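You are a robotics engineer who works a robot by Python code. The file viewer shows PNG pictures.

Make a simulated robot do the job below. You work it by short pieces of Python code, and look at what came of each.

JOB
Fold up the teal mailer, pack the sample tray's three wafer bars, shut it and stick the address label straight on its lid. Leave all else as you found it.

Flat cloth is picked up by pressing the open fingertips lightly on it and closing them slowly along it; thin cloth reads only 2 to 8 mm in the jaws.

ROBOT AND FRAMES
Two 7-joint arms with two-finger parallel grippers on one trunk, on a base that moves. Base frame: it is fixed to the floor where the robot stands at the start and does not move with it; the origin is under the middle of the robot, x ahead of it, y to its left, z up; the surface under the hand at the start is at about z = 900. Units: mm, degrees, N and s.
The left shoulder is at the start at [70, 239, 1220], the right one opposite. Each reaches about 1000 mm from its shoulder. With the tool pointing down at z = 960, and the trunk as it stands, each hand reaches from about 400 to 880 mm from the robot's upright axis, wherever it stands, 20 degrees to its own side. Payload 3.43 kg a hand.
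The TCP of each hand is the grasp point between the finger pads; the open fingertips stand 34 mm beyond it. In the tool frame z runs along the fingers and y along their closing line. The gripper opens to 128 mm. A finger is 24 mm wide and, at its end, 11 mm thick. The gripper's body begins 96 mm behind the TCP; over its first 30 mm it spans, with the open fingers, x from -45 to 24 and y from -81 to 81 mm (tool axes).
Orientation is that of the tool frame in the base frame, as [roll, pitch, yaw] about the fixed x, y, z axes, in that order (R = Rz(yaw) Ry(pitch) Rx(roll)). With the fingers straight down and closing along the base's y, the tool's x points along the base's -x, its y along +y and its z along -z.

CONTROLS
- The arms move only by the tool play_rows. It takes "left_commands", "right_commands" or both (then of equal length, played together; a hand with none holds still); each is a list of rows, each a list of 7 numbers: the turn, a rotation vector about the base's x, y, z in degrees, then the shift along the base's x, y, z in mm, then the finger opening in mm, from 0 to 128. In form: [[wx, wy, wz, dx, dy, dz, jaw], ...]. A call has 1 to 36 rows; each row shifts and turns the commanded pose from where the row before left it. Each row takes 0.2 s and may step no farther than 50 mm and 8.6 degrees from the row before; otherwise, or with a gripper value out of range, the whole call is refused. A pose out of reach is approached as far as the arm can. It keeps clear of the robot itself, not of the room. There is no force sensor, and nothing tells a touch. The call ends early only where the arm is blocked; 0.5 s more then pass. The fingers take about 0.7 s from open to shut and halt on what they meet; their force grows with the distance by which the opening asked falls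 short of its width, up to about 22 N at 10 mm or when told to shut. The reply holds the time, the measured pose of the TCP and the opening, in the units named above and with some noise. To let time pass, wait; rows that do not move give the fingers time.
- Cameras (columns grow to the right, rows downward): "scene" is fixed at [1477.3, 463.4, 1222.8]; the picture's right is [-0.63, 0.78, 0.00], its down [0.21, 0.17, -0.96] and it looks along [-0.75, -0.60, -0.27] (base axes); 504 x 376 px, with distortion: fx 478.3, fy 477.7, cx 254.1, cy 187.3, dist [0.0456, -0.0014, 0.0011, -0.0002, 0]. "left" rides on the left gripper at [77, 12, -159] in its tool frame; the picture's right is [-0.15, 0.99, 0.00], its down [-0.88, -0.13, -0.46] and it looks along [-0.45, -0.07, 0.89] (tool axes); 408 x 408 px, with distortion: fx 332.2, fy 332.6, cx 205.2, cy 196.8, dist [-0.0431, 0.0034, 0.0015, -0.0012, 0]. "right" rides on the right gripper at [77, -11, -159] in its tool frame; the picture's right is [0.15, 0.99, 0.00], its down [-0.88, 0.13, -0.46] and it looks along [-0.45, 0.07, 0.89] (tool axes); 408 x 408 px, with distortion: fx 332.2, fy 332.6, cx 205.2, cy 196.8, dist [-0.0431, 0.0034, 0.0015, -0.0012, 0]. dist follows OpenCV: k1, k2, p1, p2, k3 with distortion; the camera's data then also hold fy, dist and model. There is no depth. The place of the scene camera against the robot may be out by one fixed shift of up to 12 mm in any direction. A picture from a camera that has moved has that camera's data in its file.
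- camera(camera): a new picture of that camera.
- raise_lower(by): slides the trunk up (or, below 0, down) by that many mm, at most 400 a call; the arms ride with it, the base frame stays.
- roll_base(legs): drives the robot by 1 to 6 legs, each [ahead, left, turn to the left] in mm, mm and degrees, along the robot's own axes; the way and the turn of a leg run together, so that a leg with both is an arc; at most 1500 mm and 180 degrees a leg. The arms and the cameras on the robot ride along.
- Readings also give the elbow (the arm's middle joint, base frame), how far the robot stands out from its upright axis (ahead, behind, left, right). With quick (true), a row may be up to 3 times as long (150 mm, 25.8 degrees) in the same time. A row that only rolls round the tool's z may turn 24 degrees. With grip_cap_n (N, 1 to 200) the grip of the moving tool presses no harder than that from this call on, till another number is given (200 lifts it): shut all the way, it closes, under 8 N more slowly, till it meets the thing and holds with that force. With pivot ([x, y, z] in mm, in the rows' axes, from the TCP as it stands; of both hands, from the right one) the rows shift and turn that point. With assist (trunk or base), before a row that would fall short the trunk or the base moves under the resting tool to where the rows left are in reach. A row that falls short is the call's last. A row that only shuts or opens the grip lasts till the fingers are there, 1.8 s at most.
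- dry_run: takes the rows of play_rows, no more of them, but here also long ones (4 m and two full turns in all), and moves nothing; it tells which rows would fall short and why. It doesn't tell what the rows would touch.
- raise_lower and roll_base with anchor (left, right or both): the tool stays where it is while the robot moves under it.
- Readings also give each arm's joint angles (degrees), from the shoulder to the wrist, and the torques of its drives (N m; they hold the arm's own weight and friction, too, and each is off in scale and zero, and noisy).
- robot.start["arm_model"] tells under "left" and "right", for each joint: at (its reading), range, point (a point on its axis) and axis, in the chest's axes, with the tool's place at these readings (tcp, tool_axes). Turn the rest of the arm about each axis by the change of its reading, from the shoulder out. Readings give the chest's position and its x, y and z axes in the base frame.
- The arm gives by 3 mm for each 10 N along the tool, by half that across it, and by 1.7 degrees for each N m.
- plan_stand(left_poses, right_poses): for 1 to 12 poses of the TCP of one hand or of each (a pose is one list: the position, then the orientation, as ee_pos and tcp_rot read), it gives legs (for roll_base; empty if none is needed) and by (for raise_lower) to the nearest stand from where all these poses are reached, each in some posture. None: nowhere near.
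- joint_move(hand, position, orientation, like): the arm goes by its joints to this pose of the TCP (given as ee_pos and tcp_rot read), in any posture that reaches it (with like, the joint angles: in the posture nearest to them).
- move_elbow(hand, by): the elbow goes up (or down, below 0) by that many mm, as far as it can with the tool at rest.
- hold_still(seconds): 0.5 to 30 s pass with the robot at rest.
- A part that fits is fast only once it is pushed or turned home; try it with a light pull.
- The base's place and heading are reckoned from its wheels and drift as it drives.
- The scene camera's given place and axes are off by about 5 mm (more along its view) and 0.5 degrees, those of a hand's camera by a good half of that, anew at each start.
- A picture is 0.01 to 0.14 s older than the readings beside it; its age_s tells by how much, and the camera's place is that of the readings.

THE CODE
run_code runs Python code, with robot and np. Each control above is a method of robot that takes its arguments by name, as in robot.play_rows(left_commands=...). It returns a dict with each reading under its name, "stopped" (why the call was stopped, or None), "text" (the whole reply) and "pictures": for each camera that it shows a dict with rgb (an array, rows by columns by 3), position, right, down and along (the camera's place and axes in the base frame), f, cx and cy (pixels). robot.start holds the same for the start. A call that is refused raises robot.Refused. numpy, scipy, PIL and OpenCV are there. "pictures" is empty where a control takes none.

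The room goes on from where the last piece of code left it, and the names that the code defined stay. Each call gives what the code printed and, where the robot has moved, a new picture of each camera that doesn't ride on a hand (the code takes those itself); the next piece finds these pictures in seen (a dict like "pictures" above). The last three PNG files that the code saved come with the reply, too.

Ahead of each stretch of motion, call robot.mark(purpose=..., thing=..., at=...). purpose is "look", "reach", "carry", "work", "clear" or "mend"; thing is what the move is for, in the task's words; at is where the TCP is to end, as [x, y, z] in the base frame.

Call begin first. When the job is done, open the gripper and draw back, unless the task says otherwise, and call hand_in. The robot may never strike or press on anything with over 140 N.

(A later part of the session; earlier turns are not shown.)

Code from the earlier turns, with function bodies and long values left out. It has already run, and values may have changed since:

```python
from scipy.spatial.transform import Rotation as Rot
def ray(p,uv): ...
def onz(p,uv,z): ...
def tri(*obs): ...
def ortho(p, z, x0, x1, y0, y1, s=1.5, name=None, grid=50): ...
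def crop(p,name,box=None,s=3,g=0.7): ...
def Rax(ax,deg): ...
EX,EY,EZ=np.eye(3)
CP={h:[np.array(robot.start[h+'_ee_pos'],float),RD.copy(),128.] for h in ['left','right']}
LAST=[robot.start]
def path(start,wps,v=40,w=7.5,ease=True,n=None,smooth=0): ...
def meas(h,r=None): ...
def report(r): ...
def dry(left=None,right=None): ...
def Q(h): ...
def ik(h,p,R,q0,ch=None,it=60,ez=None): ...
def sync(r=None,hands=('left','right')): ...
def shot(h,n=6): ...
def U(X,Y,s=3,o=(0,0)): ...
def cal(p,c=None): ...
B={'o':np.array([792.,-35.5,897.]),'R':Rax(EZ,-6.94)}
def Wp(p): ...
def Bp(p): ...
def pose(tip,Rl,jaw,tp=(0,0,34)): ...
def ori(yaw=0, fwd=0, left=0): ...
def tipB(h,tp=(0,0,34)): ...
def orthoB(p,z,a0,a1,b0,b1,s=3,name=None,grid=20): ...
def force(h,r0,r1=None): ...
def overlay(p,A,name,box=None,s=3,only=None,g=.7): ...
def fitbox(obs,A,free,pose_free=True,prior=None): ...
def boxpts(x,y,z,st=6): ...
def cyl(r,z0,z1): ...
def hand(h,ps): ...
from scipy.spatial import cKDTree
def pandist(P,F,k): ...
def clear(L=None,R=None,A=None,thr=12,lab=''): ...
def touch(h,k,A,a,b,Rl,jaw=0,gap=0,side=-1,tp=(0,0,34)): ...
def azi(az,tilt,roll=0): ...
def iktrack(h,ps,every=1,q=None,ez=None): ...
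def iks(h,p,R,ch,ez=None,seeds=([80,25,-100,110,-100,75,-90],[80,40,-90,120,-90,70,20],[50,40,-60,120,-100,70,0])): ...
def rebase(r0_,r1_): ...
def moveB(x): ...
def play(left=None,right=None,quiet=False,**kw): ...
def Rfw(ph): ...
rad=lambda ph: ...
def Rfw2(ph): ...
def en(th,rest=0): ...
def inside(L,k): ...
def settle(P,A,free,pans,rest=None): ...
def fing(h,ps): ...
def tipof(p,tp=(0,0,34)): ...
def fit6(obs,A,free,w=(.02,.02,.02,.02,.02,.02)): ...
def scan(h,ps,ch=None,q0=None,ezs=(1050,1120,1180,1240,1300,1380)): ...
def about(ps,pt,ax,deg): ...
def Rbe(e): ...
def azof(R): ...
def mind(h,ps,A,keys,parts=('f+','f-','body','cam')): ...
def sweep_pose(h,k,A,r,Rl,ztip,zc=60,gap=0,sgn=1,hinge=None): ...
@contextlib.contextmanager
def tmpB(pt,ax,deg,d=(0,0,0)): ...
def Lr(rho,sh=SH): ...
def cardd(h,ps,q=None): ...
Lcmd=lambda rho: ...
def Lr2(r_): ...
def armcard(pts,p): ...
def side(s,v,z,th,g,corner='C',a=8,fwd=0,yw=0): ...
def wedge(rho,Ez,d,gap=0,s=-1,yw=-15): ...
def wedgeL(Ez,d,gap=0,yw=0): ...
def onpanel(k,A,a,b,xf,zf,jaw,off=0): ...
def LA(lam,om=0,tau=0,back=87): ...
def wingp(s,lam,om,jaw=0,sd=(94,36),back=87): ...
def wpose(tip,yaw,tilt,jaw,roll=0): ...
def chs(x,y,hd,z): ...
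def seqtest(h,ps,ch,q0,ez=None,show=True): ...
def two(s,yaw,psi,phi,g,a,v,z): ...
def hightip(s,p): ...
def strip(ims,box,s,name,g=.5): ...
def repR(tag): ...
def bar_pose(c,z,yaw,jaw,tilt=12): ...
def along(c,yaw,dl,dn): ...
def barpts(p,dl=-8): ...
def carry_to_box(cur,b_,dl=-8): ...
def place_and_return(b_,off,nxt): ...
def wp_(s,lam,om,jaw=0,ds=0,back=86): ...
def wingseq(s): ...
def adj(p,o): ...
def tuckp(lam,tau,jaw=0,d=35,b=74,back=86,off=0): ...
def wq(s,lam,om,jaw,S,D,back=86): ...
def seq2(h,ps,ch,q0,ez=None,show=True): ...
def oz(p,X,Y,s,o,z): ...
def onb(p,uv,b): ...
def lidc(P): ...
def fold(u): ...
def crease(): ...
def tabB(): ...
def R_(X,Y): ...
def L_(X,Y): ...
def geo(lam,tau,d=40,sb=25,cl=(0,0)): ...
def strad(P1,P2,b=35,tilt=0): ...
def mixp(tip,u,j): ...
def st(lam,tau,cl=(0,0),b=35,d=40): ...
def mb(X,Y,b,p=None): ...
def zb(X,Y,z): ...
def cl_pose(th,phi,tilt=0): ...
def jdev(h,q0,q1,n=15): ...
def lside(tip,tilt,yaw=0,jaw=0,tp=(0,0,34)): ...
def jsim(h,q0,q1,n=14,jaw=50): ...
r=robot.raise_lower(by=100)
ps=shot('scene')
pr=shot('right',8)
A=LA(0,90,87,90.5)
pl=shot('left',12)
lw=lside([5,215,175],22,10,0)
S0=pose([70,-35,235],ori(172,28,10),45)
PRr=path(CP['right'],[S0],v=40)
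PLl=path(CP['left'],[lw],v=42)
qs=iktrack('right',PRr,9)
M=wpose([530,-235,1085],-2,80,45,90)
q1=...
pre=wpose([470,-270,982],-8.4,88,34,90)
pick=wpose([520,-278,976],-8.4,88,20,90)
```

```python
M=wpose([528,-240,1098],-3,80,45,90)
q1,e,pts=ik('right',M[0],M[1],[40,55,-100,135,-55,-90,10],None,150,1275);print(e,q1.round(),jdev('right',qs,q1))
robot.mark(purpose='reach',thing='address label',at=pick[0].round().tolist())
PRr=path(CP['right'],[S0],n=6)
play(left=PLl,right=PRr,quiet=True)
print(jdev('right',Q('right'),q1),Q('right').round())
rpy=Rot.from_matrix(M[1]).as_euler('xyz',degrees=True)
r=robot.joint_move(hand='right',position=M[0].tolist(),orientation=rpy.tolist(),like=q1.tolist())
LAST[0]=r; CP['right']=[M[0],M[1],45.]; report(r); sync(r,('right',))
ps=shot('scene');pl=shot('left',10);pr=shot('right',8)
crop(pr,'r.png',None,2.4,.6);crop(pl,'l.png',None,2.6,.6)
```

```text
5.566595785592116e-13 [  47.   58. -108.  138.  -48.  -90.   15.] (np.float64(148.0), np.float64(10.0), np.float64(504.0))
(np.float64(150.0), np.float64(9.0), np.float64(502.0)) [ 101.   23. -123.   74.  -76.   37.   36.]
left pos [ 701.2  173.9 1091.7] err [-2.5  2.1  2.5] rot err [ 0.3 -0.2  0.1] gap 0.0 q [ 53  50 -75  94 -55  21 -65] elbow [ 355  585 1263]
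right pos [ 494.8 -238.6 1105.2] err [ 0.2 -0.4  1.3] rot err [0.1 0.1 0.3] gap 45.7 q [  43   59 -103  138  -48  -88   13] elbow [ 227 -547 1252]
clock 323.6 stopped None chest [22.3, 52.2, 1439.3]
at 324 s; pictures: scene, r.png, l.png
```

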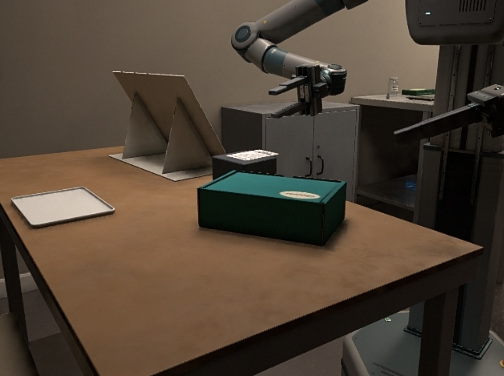

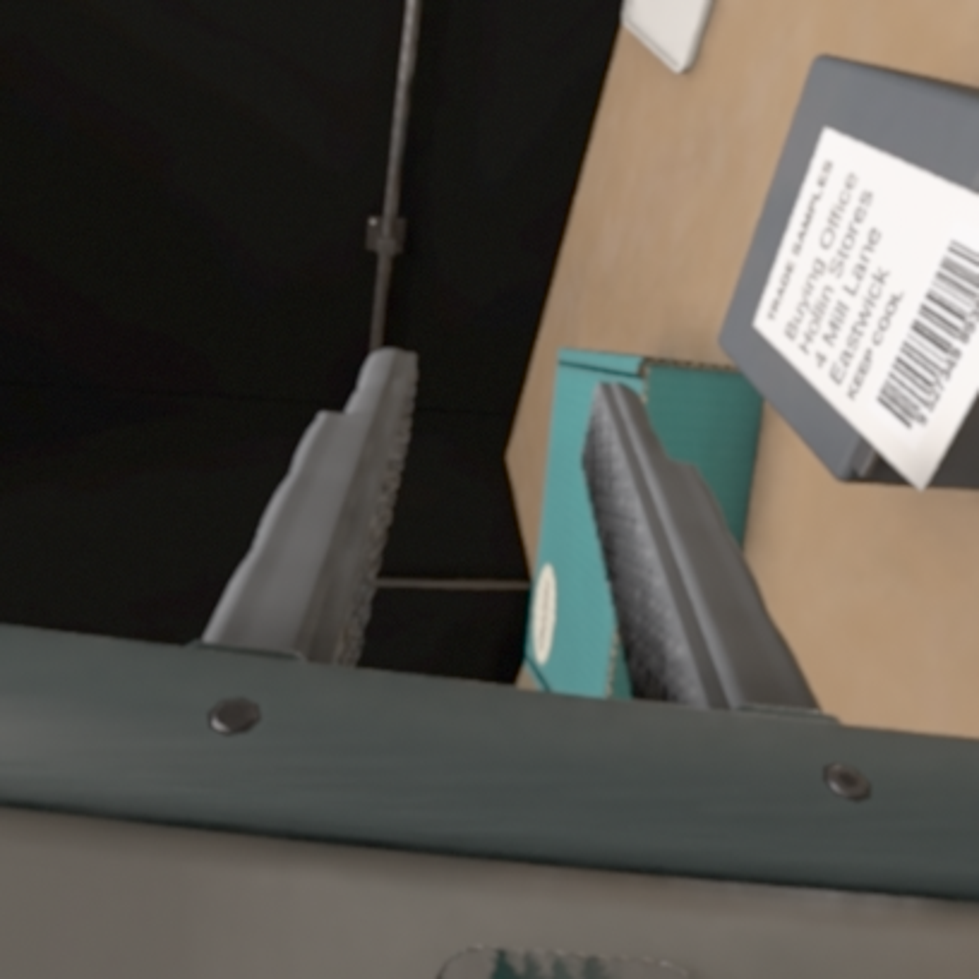

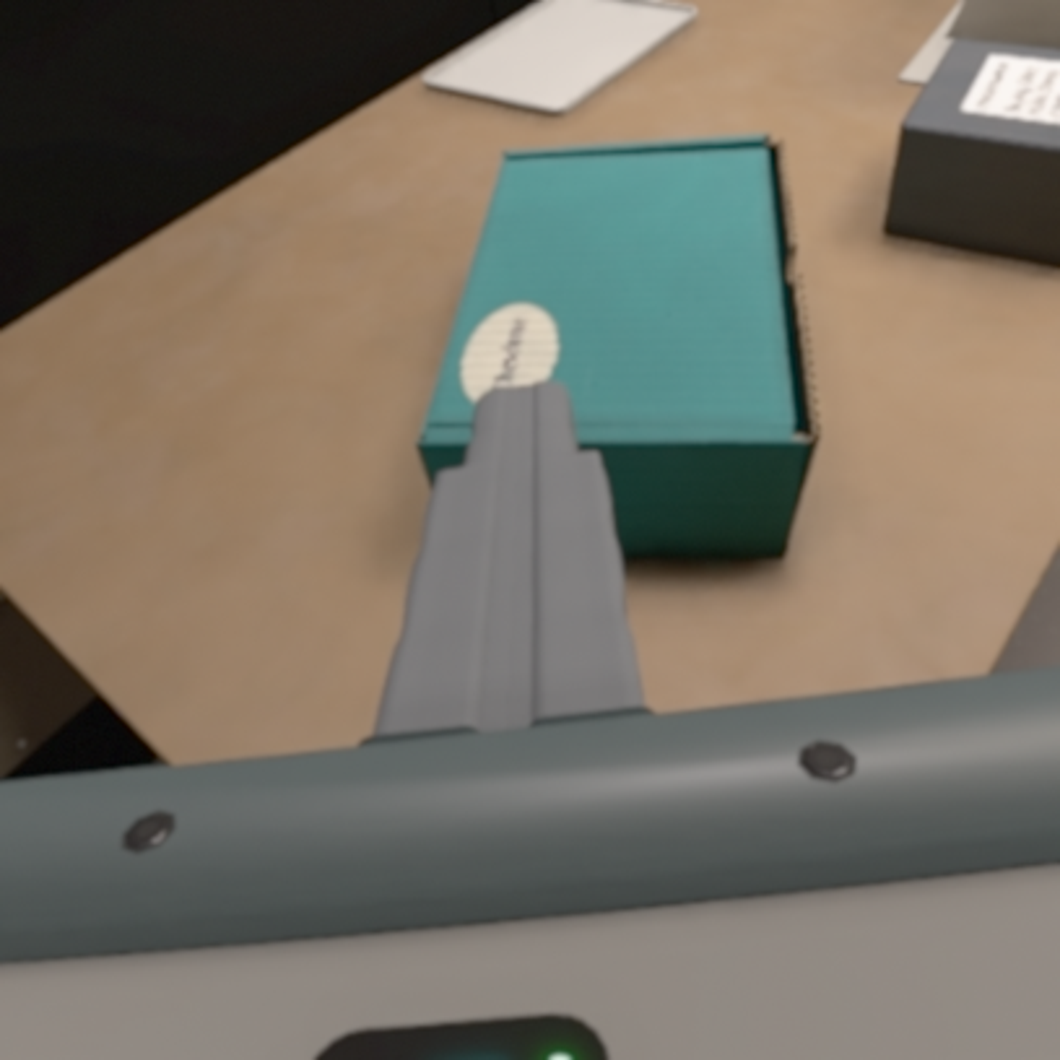

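```python
prA,plA=pr,pl
ortho(cal(pr),974,470,670,-360,-190,5,'o.png',20)
orthoB(pl,76,-100,100,-140,140,4,'o2.png',20)
for z in(972,974,976):
    print(z,[onz(cal(pr),U(X,Y,2.4,(0,0)),z)[0].round(1) for X,Y in((825,127),(754,325),(921,488))],[onz(cal(pl),U(X,Y,2.6,(0,0)),z)[0].round(1) for X,Y in((990,55),(961,110))])
```

```text
972 [array([ 620.1, -324.6,  972. ]), array([ 632.5, -247.6,  972. ]), array([ 517.3, -229.3,  972. ])] [array([ 612.6, -332.3,  972. ]), array([ 624.3, -256.7,  972. ])]
974 [array([ 616.8, -324.4,  974. ]), array([ 629.1, -248.3,  974. ]), array([ 515.3, -230.2,  974. ])] [array([ 612.8, -327.4,  974. ]), array([ 624.4, -252.4,  974. ])]
976 [array([ 613.5, -324.2,  976. ]), array([ 625.7, -249. ,  976. ]), array([ 513.2, -231.1,  976. ])] [array([ 613. , -322.5,  976. ]), array([ 624.5, -248.2,  976. ])]
at 324 s; pictures: o.png, o2.png
```

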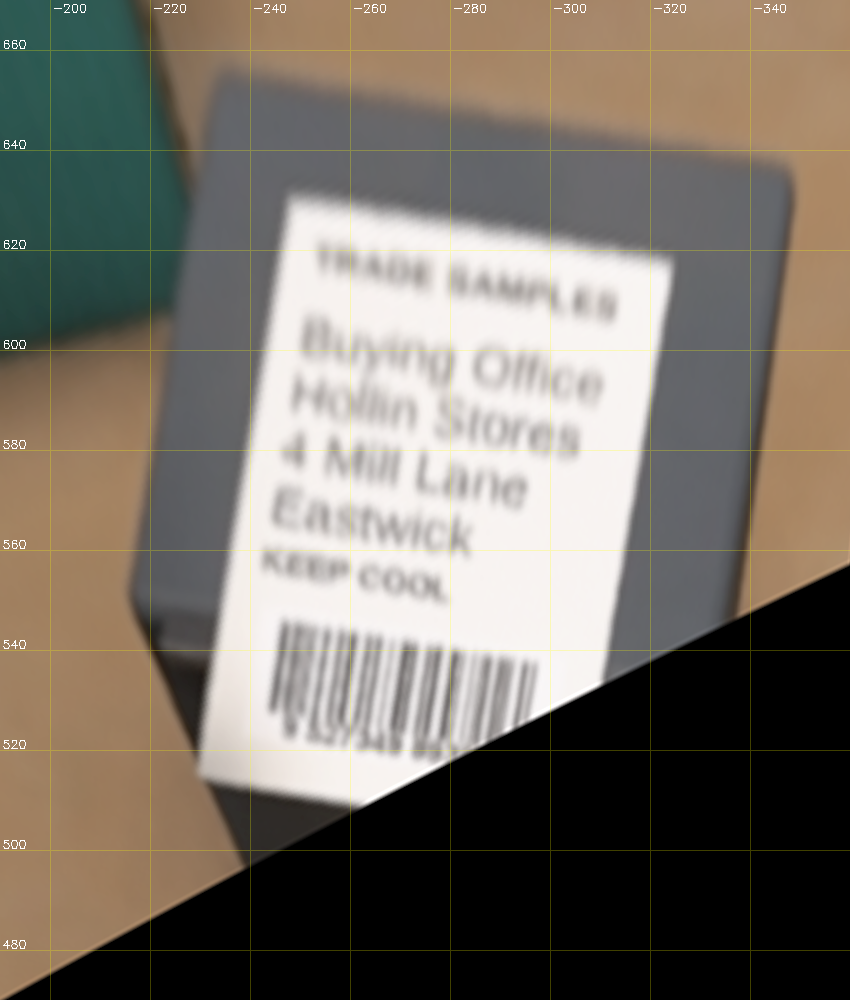

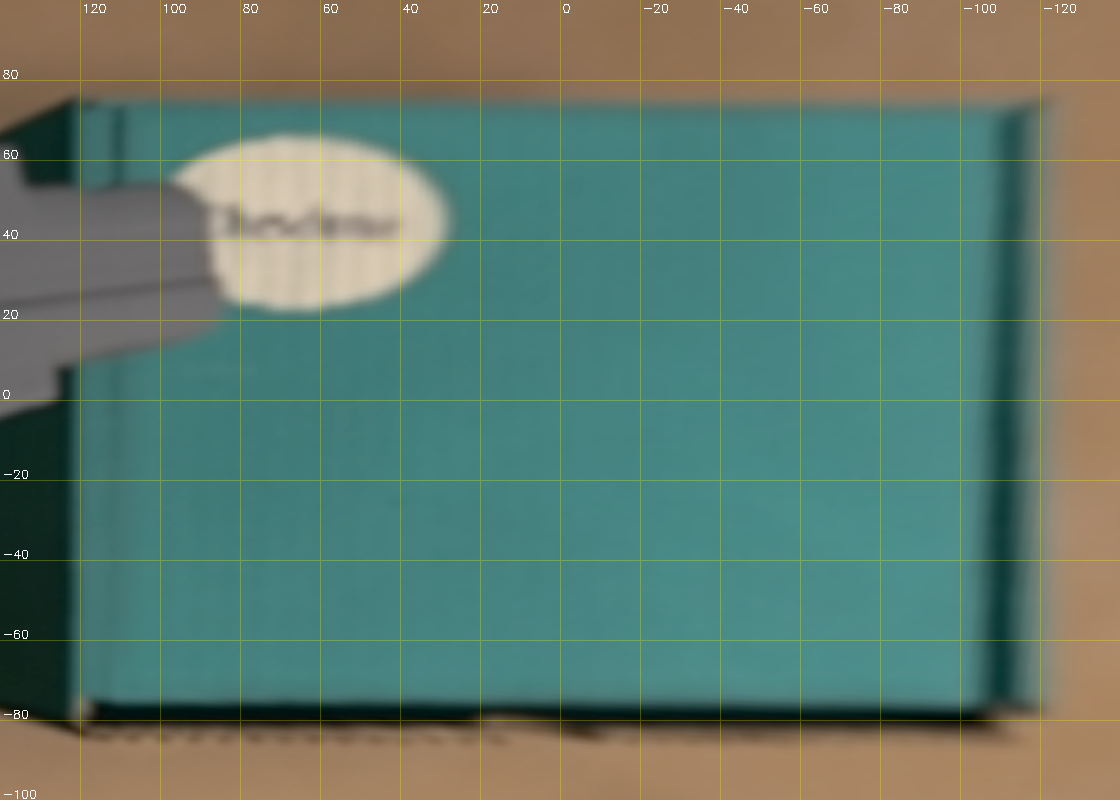

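```python
LY=-8.9;Lu=np.array([np.cos(np.radians(LY)),np.sin(np.radians(LY)),0]);Lend=np.array([507.3,-268.6,976.])
pre=wpose(Lend-Lu*22+[0,0,1],LY,89,30,90)
v1=wpose([484,-258,1040],-7,86,38,90)
P=path(CP['right'],[v1,pre],v=36,smooth=1)
for p in P: clear(None,p,A,25)
iktrack('right',P,2); cardd('right',P[::2])
play(right=P)
pr=shot('right',10);ps=shot('scene')
crop(pr,'r.png',None,2.6,.6); print(cal(pr)['position'],meas('right')[0]+meas('right')[1][:,2]*34)
```

```text
r 0 e0 [  40   58 -104  135  -52  -88   16] [ 218 -543 1242]
r 2 e0 [  31   54 -104  124  -64  -94   23] [ 200 -524 1200]
r 4 e0 [  27   50 -103  113  -67  -95   29] [ 193 -503 1171]
[(200, 169), (184, 150), (164, 134)] [ 219. -223.  982.]
left pos [ 701.1  174.1 1091.8] err [-2.6  2.3  2.6] rot err [ 0.2 -0.3  0. ] gap 0.0 q [ 53  50 -75  94 -55  21 -65] elbow [ 355  585 1263]
right pos [ 452.7 -255.7  976. ] err [ 0.7  4.2 -1.6] rot err [-0.  -0.2 -0.2] gap 30.4 q [  29   49 -106  114  -67  -97   29] elbow [ 206 -500 1168]
clock 325.4 stopped None chest [22.1, 51.4, 1438.0]
[ 283.5 -306.4  991.9] [ 486.3 -261.1  975.5]
at 325 s; pictures: scene, r.png
```

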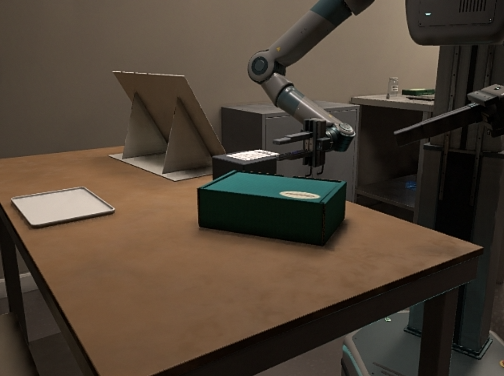

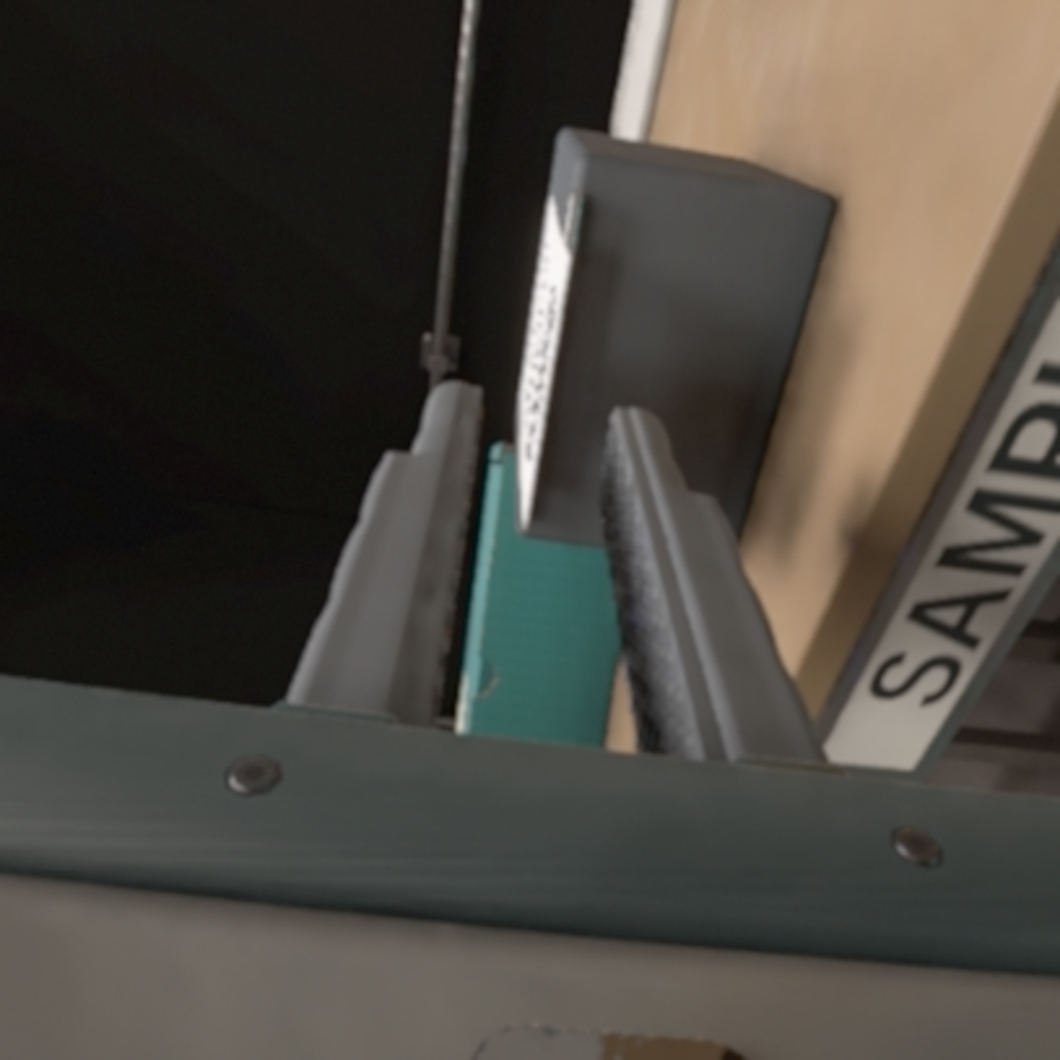

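```python
crop(pr,'r.png',(180,40,250,220),6.5,.6)
crop(prA,'r2.png',(330,160,408,220),12,.6)
X,res=tri((cal(pr),U(524,531,2.6,(0,0))),(cal(prA),U(921,488,2.4,(0,0))));print('near left',X,res)
X,res=tri((cal(pr),U(552,195,2.6,(0,0))),(cal(prA),U(825,127,2.4,(0,0))));print('far right',X,res)
def onu(p,uv,u):
    q=cal(p);d=ray(q,uv)[0];t=(u-(q['position']-Lend)@Lu)/(d@Lu);return q['position']+d*t
print('near right',onu(pr,U(572,250,2.6,(0,0)),0),'near left',onu(pr,U(524,531,2.6,(0,0)),0))
```

```text
near left [ 513.7 -229.8  975.3] [array([ 0.3, -1.3]), array([-0.3,  1.4])]
far right [ 613.3 -323.8  976.2] [array([ 0. , -0.4]), array([-0.1,  0.4])]
near right [ 501.5 -305.9  974.8] near left [ 513.5 -228.8  975.4]
at 325 s; pictures: r.png, r2.png
```

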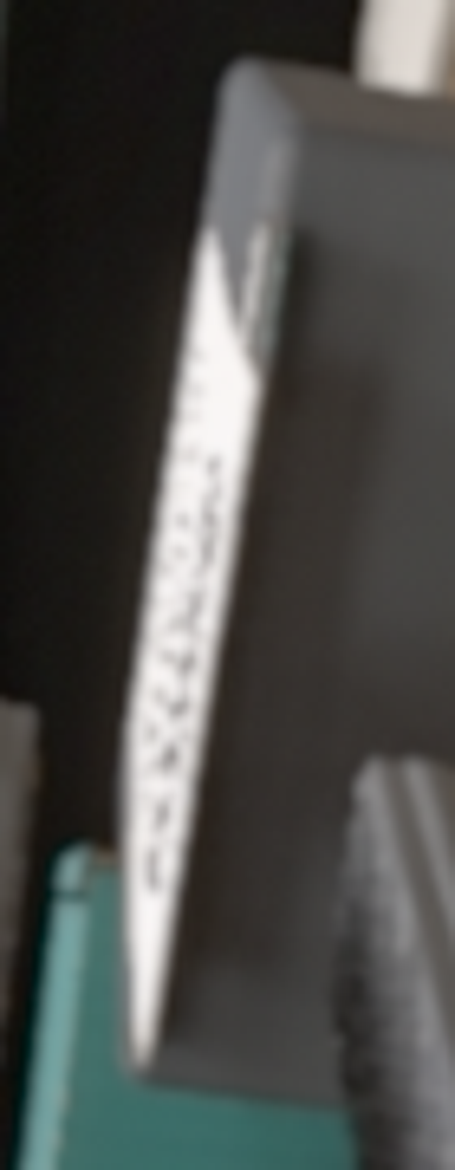

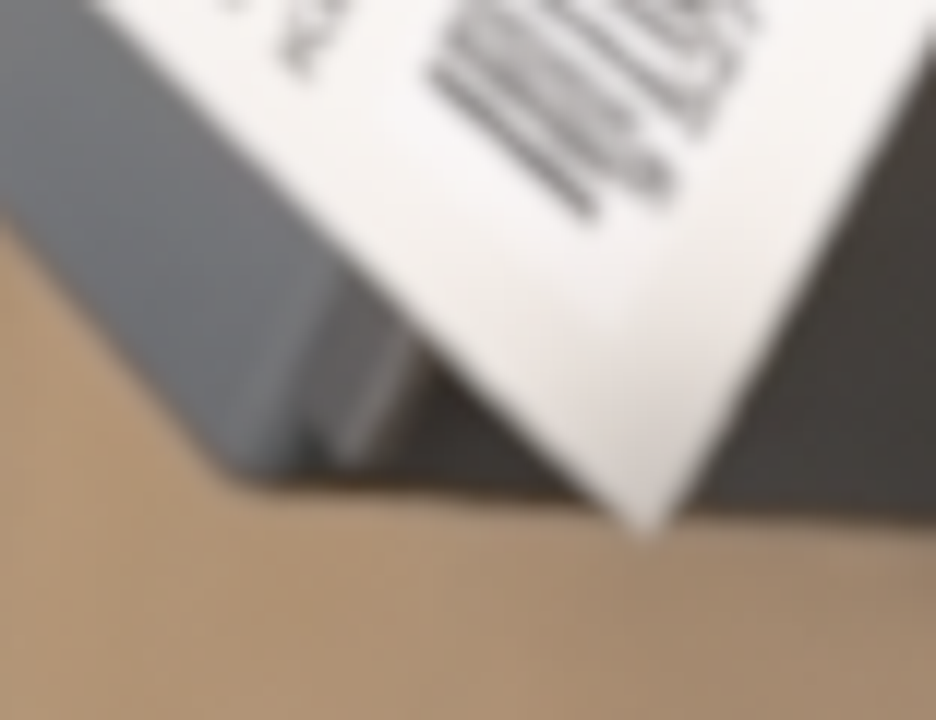

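```python
Lend=np.array([507.5,-267.8,975.2])
e_=meas('right')[0]-CP['right'][0]
pick=wpose(Lend+Lu*18-e_*[.5,.6,.6],LY,89.5,14,90)
play(right=path(CP['right'],[pick],v=18),quiet=True)
tp=meas('right');tipw=tp[0]+tp[1][:,2]*34;print(tipw-Lend,(tipw-Lend)@Lu,np.degrees(np.arctan2(tp[1][1,2],tp[1][0,2])))
pr=shot('right',8);crop(pr,'r0.png',(130,40,330,260),5,.6)
```

```text
[17.1 -3.1 -0.6] 17.340752618236273 -9.1020944674101
at 327 s; pictures: scene, r0.png
```

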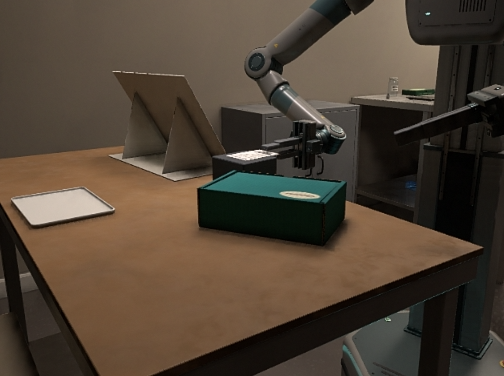

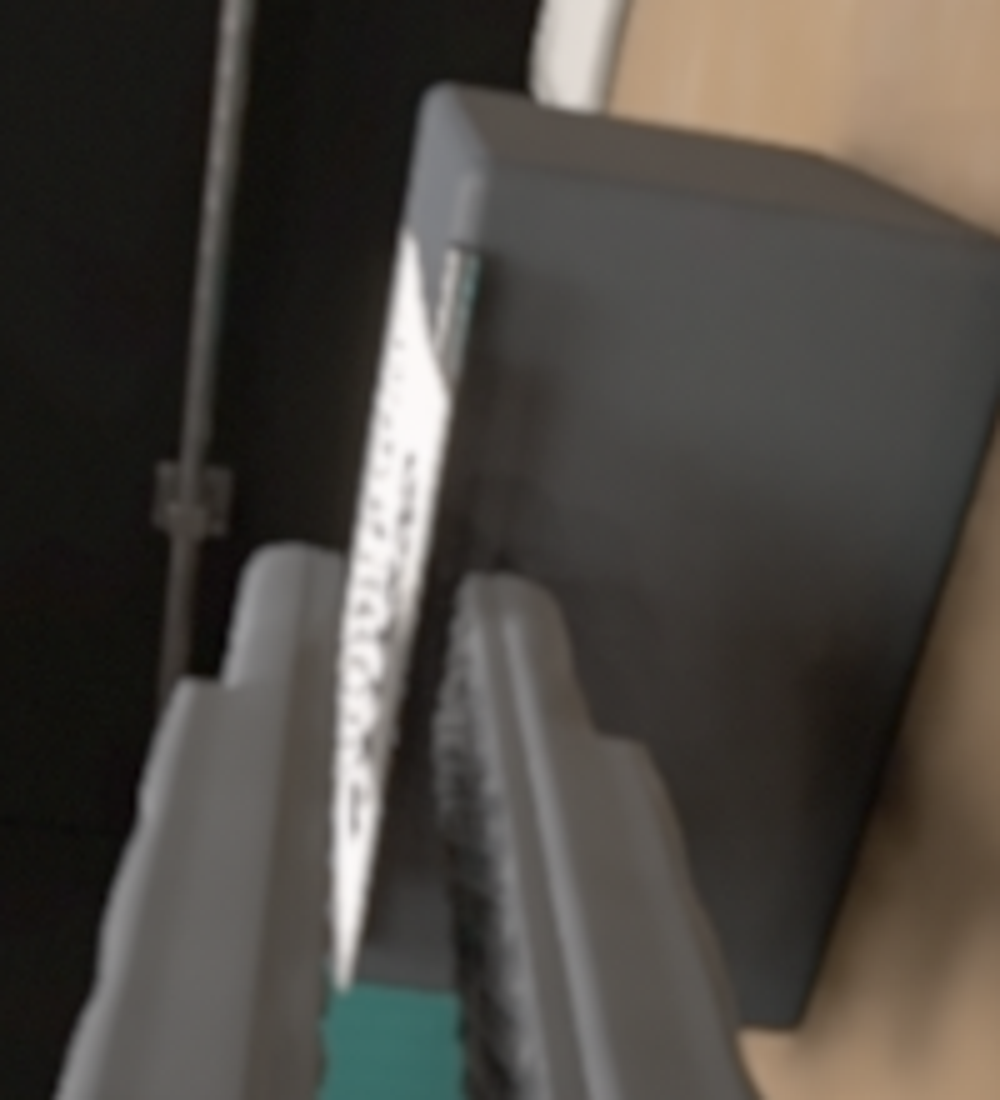

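```python
g=[CP['right'][0]+[0,0,.8],CP['right'][1],0]
play(right=[g],quiet=True); play(right=[g],quiet=True)
print('gap',LAST[0]['right_finger_gap']); GR=meas('right'); r0=LAST[0]
pr0=shot('right',6)
robot.mark(purpose='carry',thing='address label',at=(Wp([-40,-20,92])).round().tolist())
k1=[g[0]-Lu*3+[0,0,4],g[1],0];k2=[g[0]-Lu*8+[0,0,14],g[1],0];k3=[g[0]-Lu*11+[0,0,28],g[1],0]
play(right=[k1,k2,k3]); print(force('right',r0))
pr=shot('right',8);ps=shot('scene');pl=shot('left')
strip([pr0,pr],(130,40,330,260),3.5,'r.png',.6)
crop(ps,'s.png',(190,110,360,200),7,.5)
crop(pl,'l.png',(300,0,408,110),7,.6)
```

```text
gap 0.0
left pos [ 701.3  174.1 1090.9] err [-2.4  2.3  1.7] rot err [ 0.2 -0.2  0. ] gap 0.0 q [ 53  50 -75  94 -55  21 -65] elbow [ 355  585 1263]
right pos [ 481.  -266.4 1003.4] err [ 0.5 -0.2 -1.9] rot err [-0.2  0.2 -0.2] gap 0.0 q [  32   52 -104  117  -64  -94   27] elbow [ 213 -514 1187]
clock 329.8 stopped None chest [22.4, 51.4, 1438.4]
[-4.2  2.7  1.7]
at 330 s; pictures: scene, r.png, s.png, l.png
```

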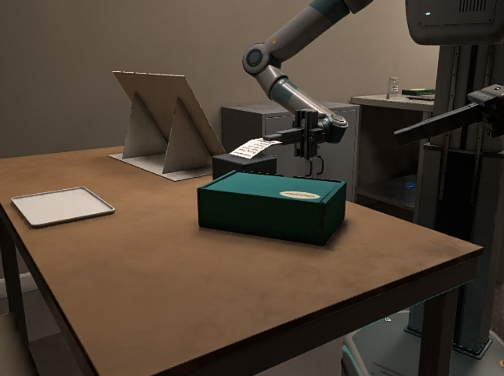

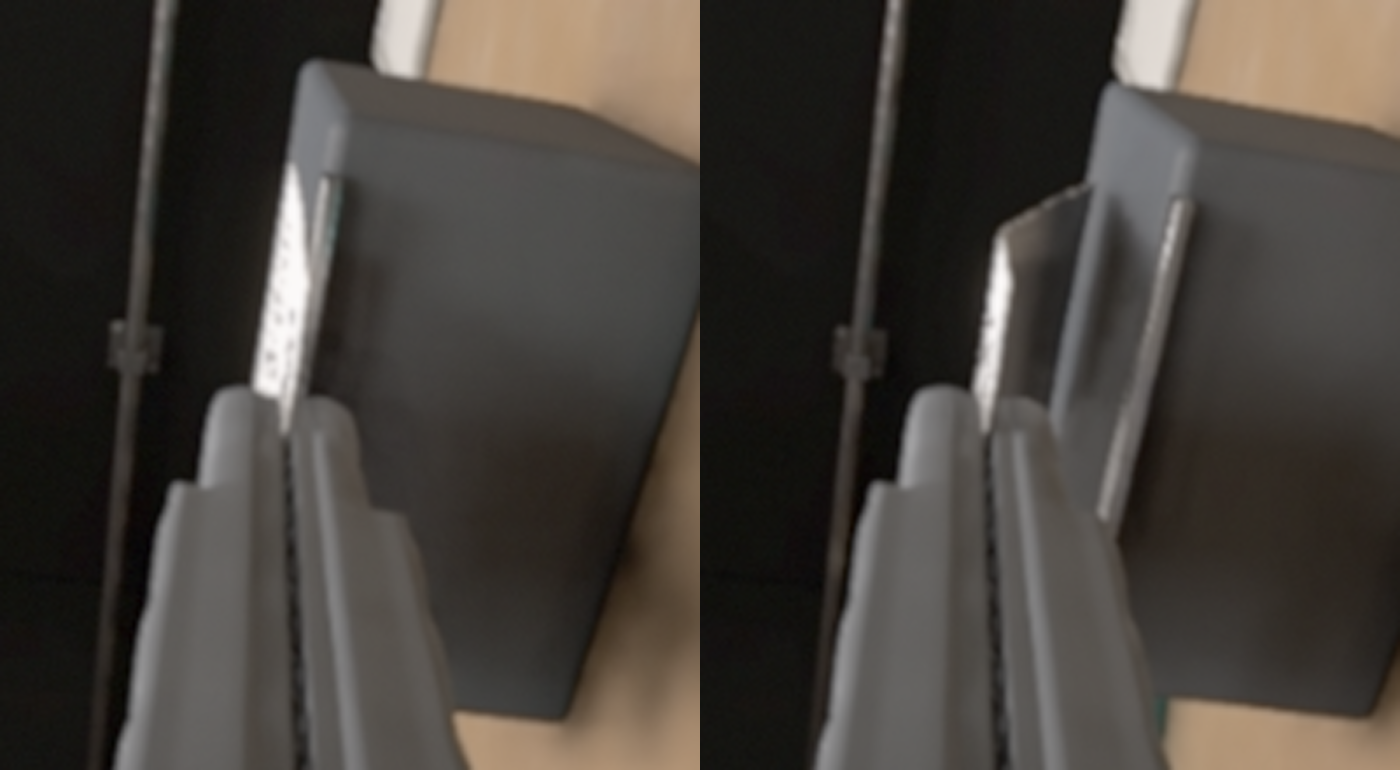

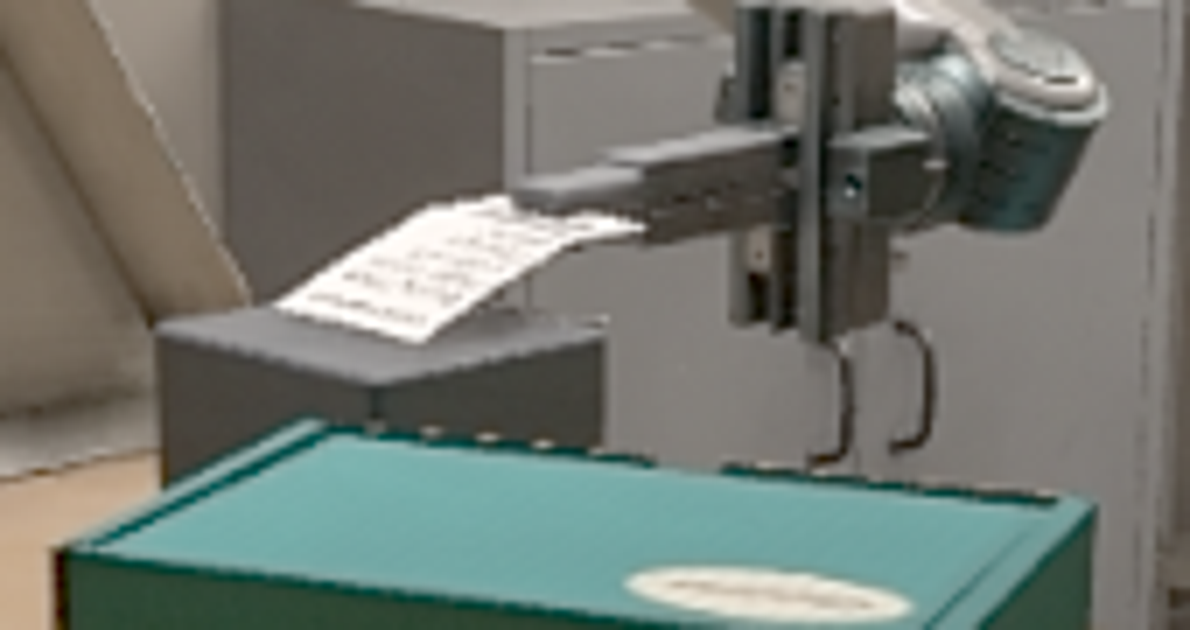

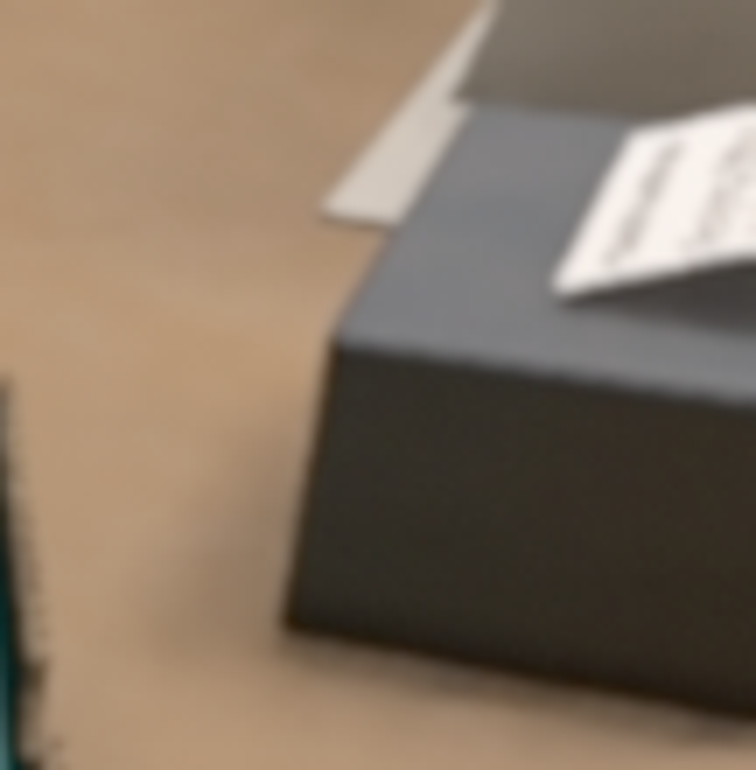

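```python
BY=np.degrees(np.arctan2(B['R'][1,0],B['R'][0,0]))+0.2
h1=wpose(Lend+Lu*8+[0,6,68],LY+1,88,0,90)
h2=wpose([600,-170,1062],6,85,0,90)
hov=wpose(Wp([-42,-20,138]),BY,82,0,90)
P=path(CP['right'],[h1,h2,hov],v=36,smooth=2)
lw2=lside([30,95,140],30,14,0)
PL=[CP['left']]*3+path(CP['left'],[lw2],n=len(P)-3)
for l,p in zip(PL,P): clear(l,p,A,30)
iktrack('right',P,3); iktrack('left',PL,len(P)); r=dry(PL,P)
```

```text
hands:433
 hands:413
 hands:384
 hands:344
 hands:299
 hands:256
 hands:214
 hands:174
 hands:138
 hands:113
r 0 e0 [  33   52 -103  120  -63  -93   25] [ 215 -516 1195]
r 3 e0 [  40   51 -101  123  -55  -81   19] [ 250 -512 1213]
r 6 e0 [ 48  45 -99 114 -47 -67  19] [ 304 -481 1219]
r 9 e0 [ 53  39 -98 102 -43 -55  22] [ 348 -444 1223]
l 0 e0 [ 53  49 -75  92 -54  22 -66] [ 360  580 1261]
l 9 e0 [  74   32 -105   83  -67    6  -36] [ 469  475 1325]
every row is in reach
at 330 s; pictures: scene
```

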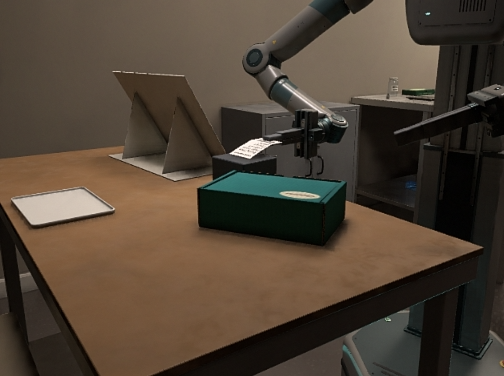

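```python
for tl,yw in[(20,0),(25,-5),(35,-10),(50,0),(55,10),(60,0),(20,20),(15,35)]:
    w=lside([30,95,140],tl,yw);p1=lside([48,-20,78],tl,yw);p2=lside([-50,-20,78],tl,yw)
    print(tl,yw);seq2('left',[CP['left'],w,p1,p2],None,Q('left'))
```

```text
20 0
  e0 c608 el[360, 580, 1261] [53, 49, -75, 92, -54, 22, -66]
  e0 c521 el[426, 450, 1212] [53, 28, -68, 65, -50, 39, -82]
  e0 c453 el[460, 271, 1208] [55, 4, -62, 26, -47, 48, -100]
  e0 c388 el[424, 370, 1170] [49, 17, -73, 64, -55, 27, -80]
25 -5
  e0 c608 el[360, 580, 1261] [53, 49, -75, 92, -54, 22, -66]
  e0 c522 el[445, 439, 1235] [58, 27, -71, 61, -51, 45, -80]
  e3 c454 el[477, 214, 1250] [61, -2, -65, 12, -47, 57, -102]
  e0 c388 el[444, 361, 1194] [53, 16, -76, 61, -57, 33, -77]
35 -10
  e0 c608 el[360, 580, 1261] [53, 49, -75, 92, -54, 22, -66]
  e0 c520 el[472, 424, 1275] [65, 25, -80, 59, -56, 50, -74]
  e15 c452 el[485, 248, 1255] [66, -6, -70, 5, -53, 62, -99]
  e579 c386 el[473, 97, 1354] [76, -20, -72, 5, -49, 112, -167]
50 0
  e0 c608 el[360, 580, 1261] [53, 49, -75, 92, -54, 22, -66]
  e0 c512 el[497, 425, 1357] [79, 25, -102, 71, -68, 38, -41]
  e0 c444 el[503, 264, 1297] [71, 3, -95, 37, -63, 43, -57]
  e0 c378 el[513, 325, 1333] [77, 11, -110, 69, -77, 26, -25]
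55 10
  e0 c608 el[360, 580, 1261] [53, 49, -75, 92, -54, 22, -66]
  e0 c508 el[510, 407, 1409] [88, 22, -116, 76, -75, 30, -17]
  e0 c439 el[512, 268, 1327] [76, 4, -107, 45, -69, 36, -32]
  e0 c374 el[525, 290, 1388] [86, 6, -125, 73, -88, 21, 7]
60 0
  e0 c608 el[360, 580, 1261] [53, 49, -75, 92, -54, 22, -66]
  e0 c508 el[513, 390, 1389] [85, 20, -108, 68, -70, 44, -34]
  e0 c440 el[504, 215, 1318] [74, -3, -100, 28, -65, 51, -52]
  e0 c374 el[520, 287, 1357] [81, 6, -113, 65, -78, 36, -20]
20 20
  e0 c608 el[360, 580, 1261] [53, 49, -75, 92, -54, 22, -66]
  e0 c514 el[443, 487, 1276] [65, 34, -98, 85, -61, -5, -48]
  e0 c444 el[433, 349, 1176] [50, 14, -73, 59, -69, 10, -59]
  e0 c380 el[483, 370, 1265] [67, 17, -115, 80, -49, -23, -50]
15 35
  e0 c608 el[360, 580, 1261] [53, 49, -75, 92, -54, 22, -66]
  e0 c507 el[465, 463, 1297] [70, 30, -114, 92, -41, -35, -56]
  e0 c437 el[473, 337, 1235] [63, 13, -108, 66, -48, -28, -49]
  e0 c373 el[467, 352, 1228] [62, 15, -112, 83, -37, -43, -63]
at 330 s; pictures: none, as the robot has not moved
```

```python
lw2=lside([25,85,140],50,5,0)
PL=[CP['left']]*2+path(CP['left'],[lw2],n=len(P)-2)
clear(PL[-1],P[-1],A,30)
play(left=PL,right=P)
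pr=shot('right',8);ps=shot('scene');pl=shot('left',10)
crop(pr,'r.png',(100,20,340,300),3.6,.6)
crop(ps,'s.png',(180,90,400,260),5.5,.5)
crop(pl,'l.png',None,2.6,.7)
```

```text
hands:100
left pos [ 760.5   40.7 1069. ] err [-1.8 -2.6  1.5] rot err [ 0.1 -0.1 -0.1] gap 0.0 q [  84   25 -109   77  -72   29  -28] elbow [ 501  423 1387]
right pos [ 700.7 -103.6 1044.5] err [1.2 1.1 0.3] rot err [-0.1 -0.2 -0.6] gap 0.0 q [  55   38 -102  103  -42  -58   23] elbow [ 355 -442 1232]
clock 332.3 stopped None chest [23.0, 51.8, 1440.1]
at 332 s; pictures: scene, r.png, s.png, l.png
```

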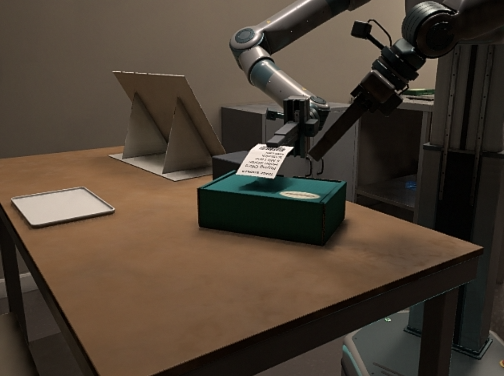

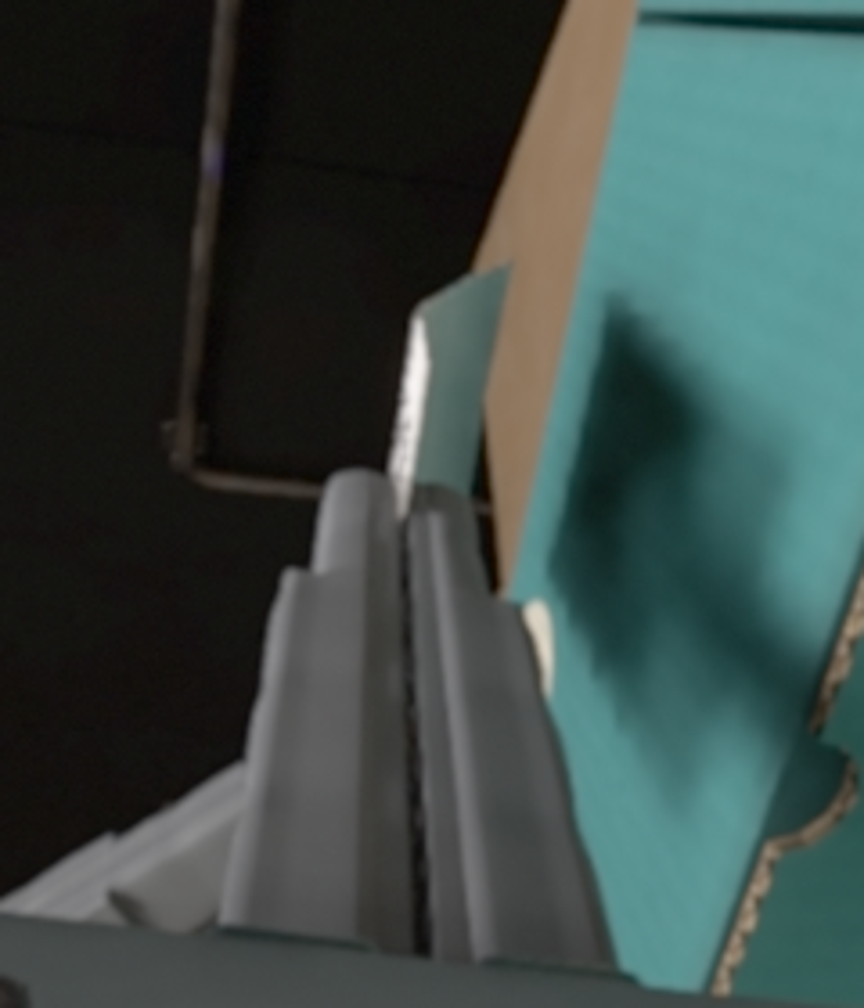

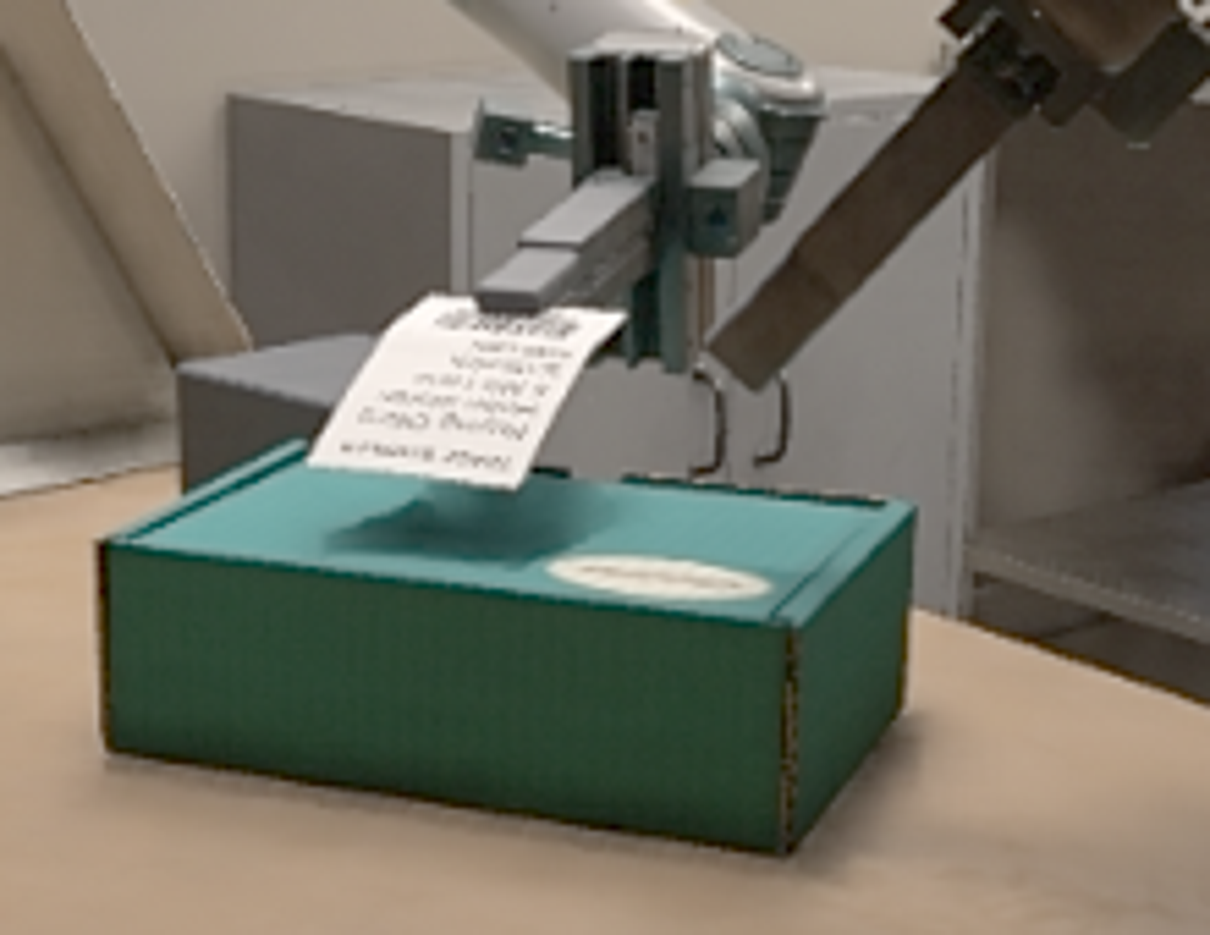

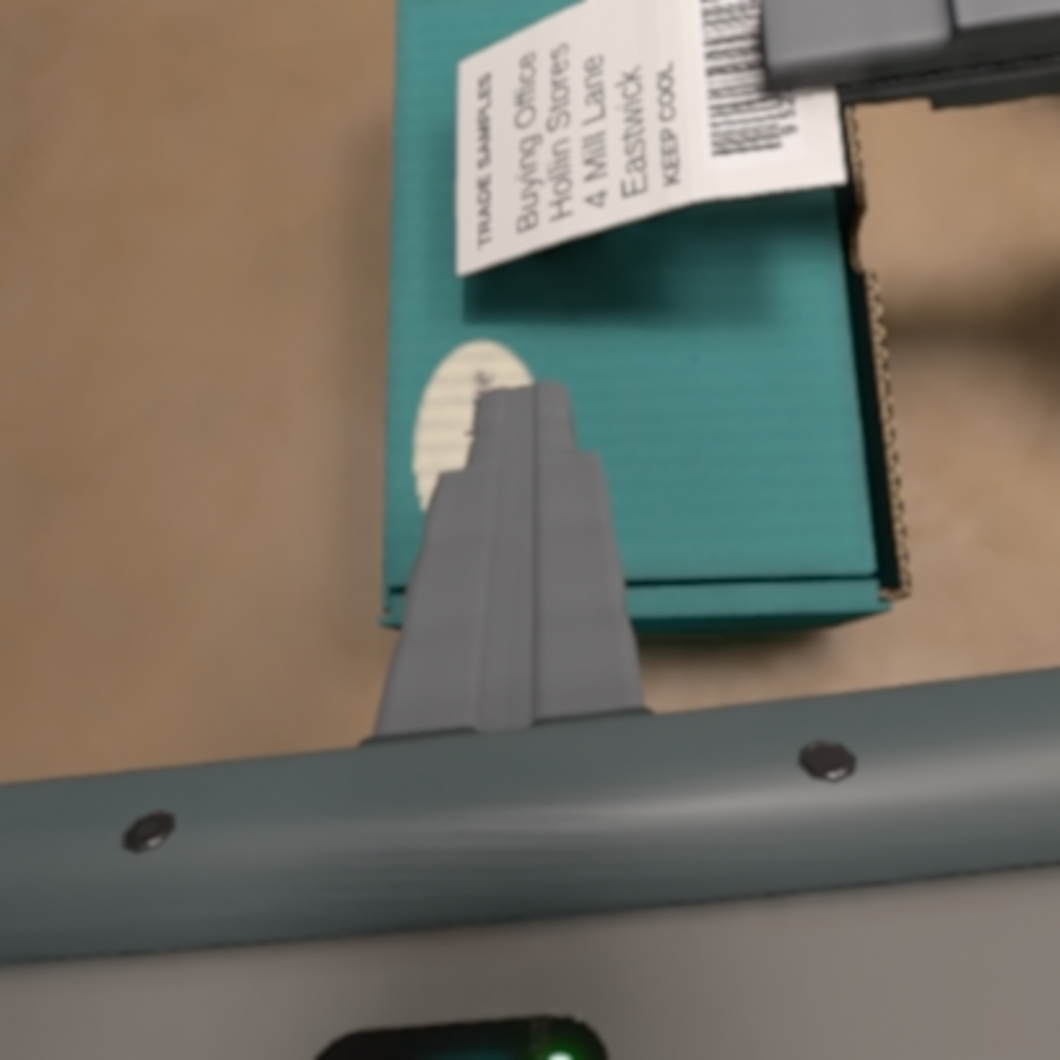

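```python
X,res=tri((cal(pl),U(460,63,2.6,(0,0))),(cal(pr),U(512,263,3.6,(100,20))));fr=Bp(X);print('far right',fr,res)
def lz(X,Y,z): return oz(pl,X,Y,2.6,(0,0),901.5+z)[0].round(1)
fl=lz(458,276,fr[2]);print('far left',fl,'yaw',np.degrees(np.arctan2(-(fl[0]-fr[0]),fl[1]-fr[1])))
tp=meas('right');Rl=B['R'].T@tp[1];tip=tipB('right');print('tip',tip,'tool',Rl[:,2],np.degrees(np.arctan2(Rl[1,2],Rl[0,2])),'x',Rl[:,0])
print('hinge L',lz(693,202,tip[2]-2.8),'near L',lz(846,184,tip[2]+2.4))
print('lid back',lz(397,3,77),lz(385,560,77),'front',lz(838,215,73.5),lz(876,570,73.5),'left edge',lz(395,587,77),lz(640,580,75),lz(870,574,73.5))
print('logo',lz(483,340,76))
orthoB(pl,fr[2],-90,100,-80,130,5,'o.png',10)
```

```text
far right [ 44.2 -56.1 103.5] [array([0.2, 0.6]), array([-0.4, -0.6])]
far left [ 45.1  19.1 103.5] yaw -0.6832738921738597
tip [-40.5 -19.6 138.4] tool [ 1.  -0.  -0.1] -0.42739653440332626 x [-0. -1.  0.]
hinge L [-22.5  19.5 135.6] near L [-60.2  20.3 140.8]
lid back [  72.9 -108.7   77. ] [ 73.2 100.4  77. ] front [-77.6 -10.8  73.5] [-76.9 108.5  73.5] left edge [ 69.9 109.   77. ] [ -5.8 109.2  75. ] [-75.  109.6  73.5]
logo [41.8 28.1 76. ]
at 332 s; pictures: o.png
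```

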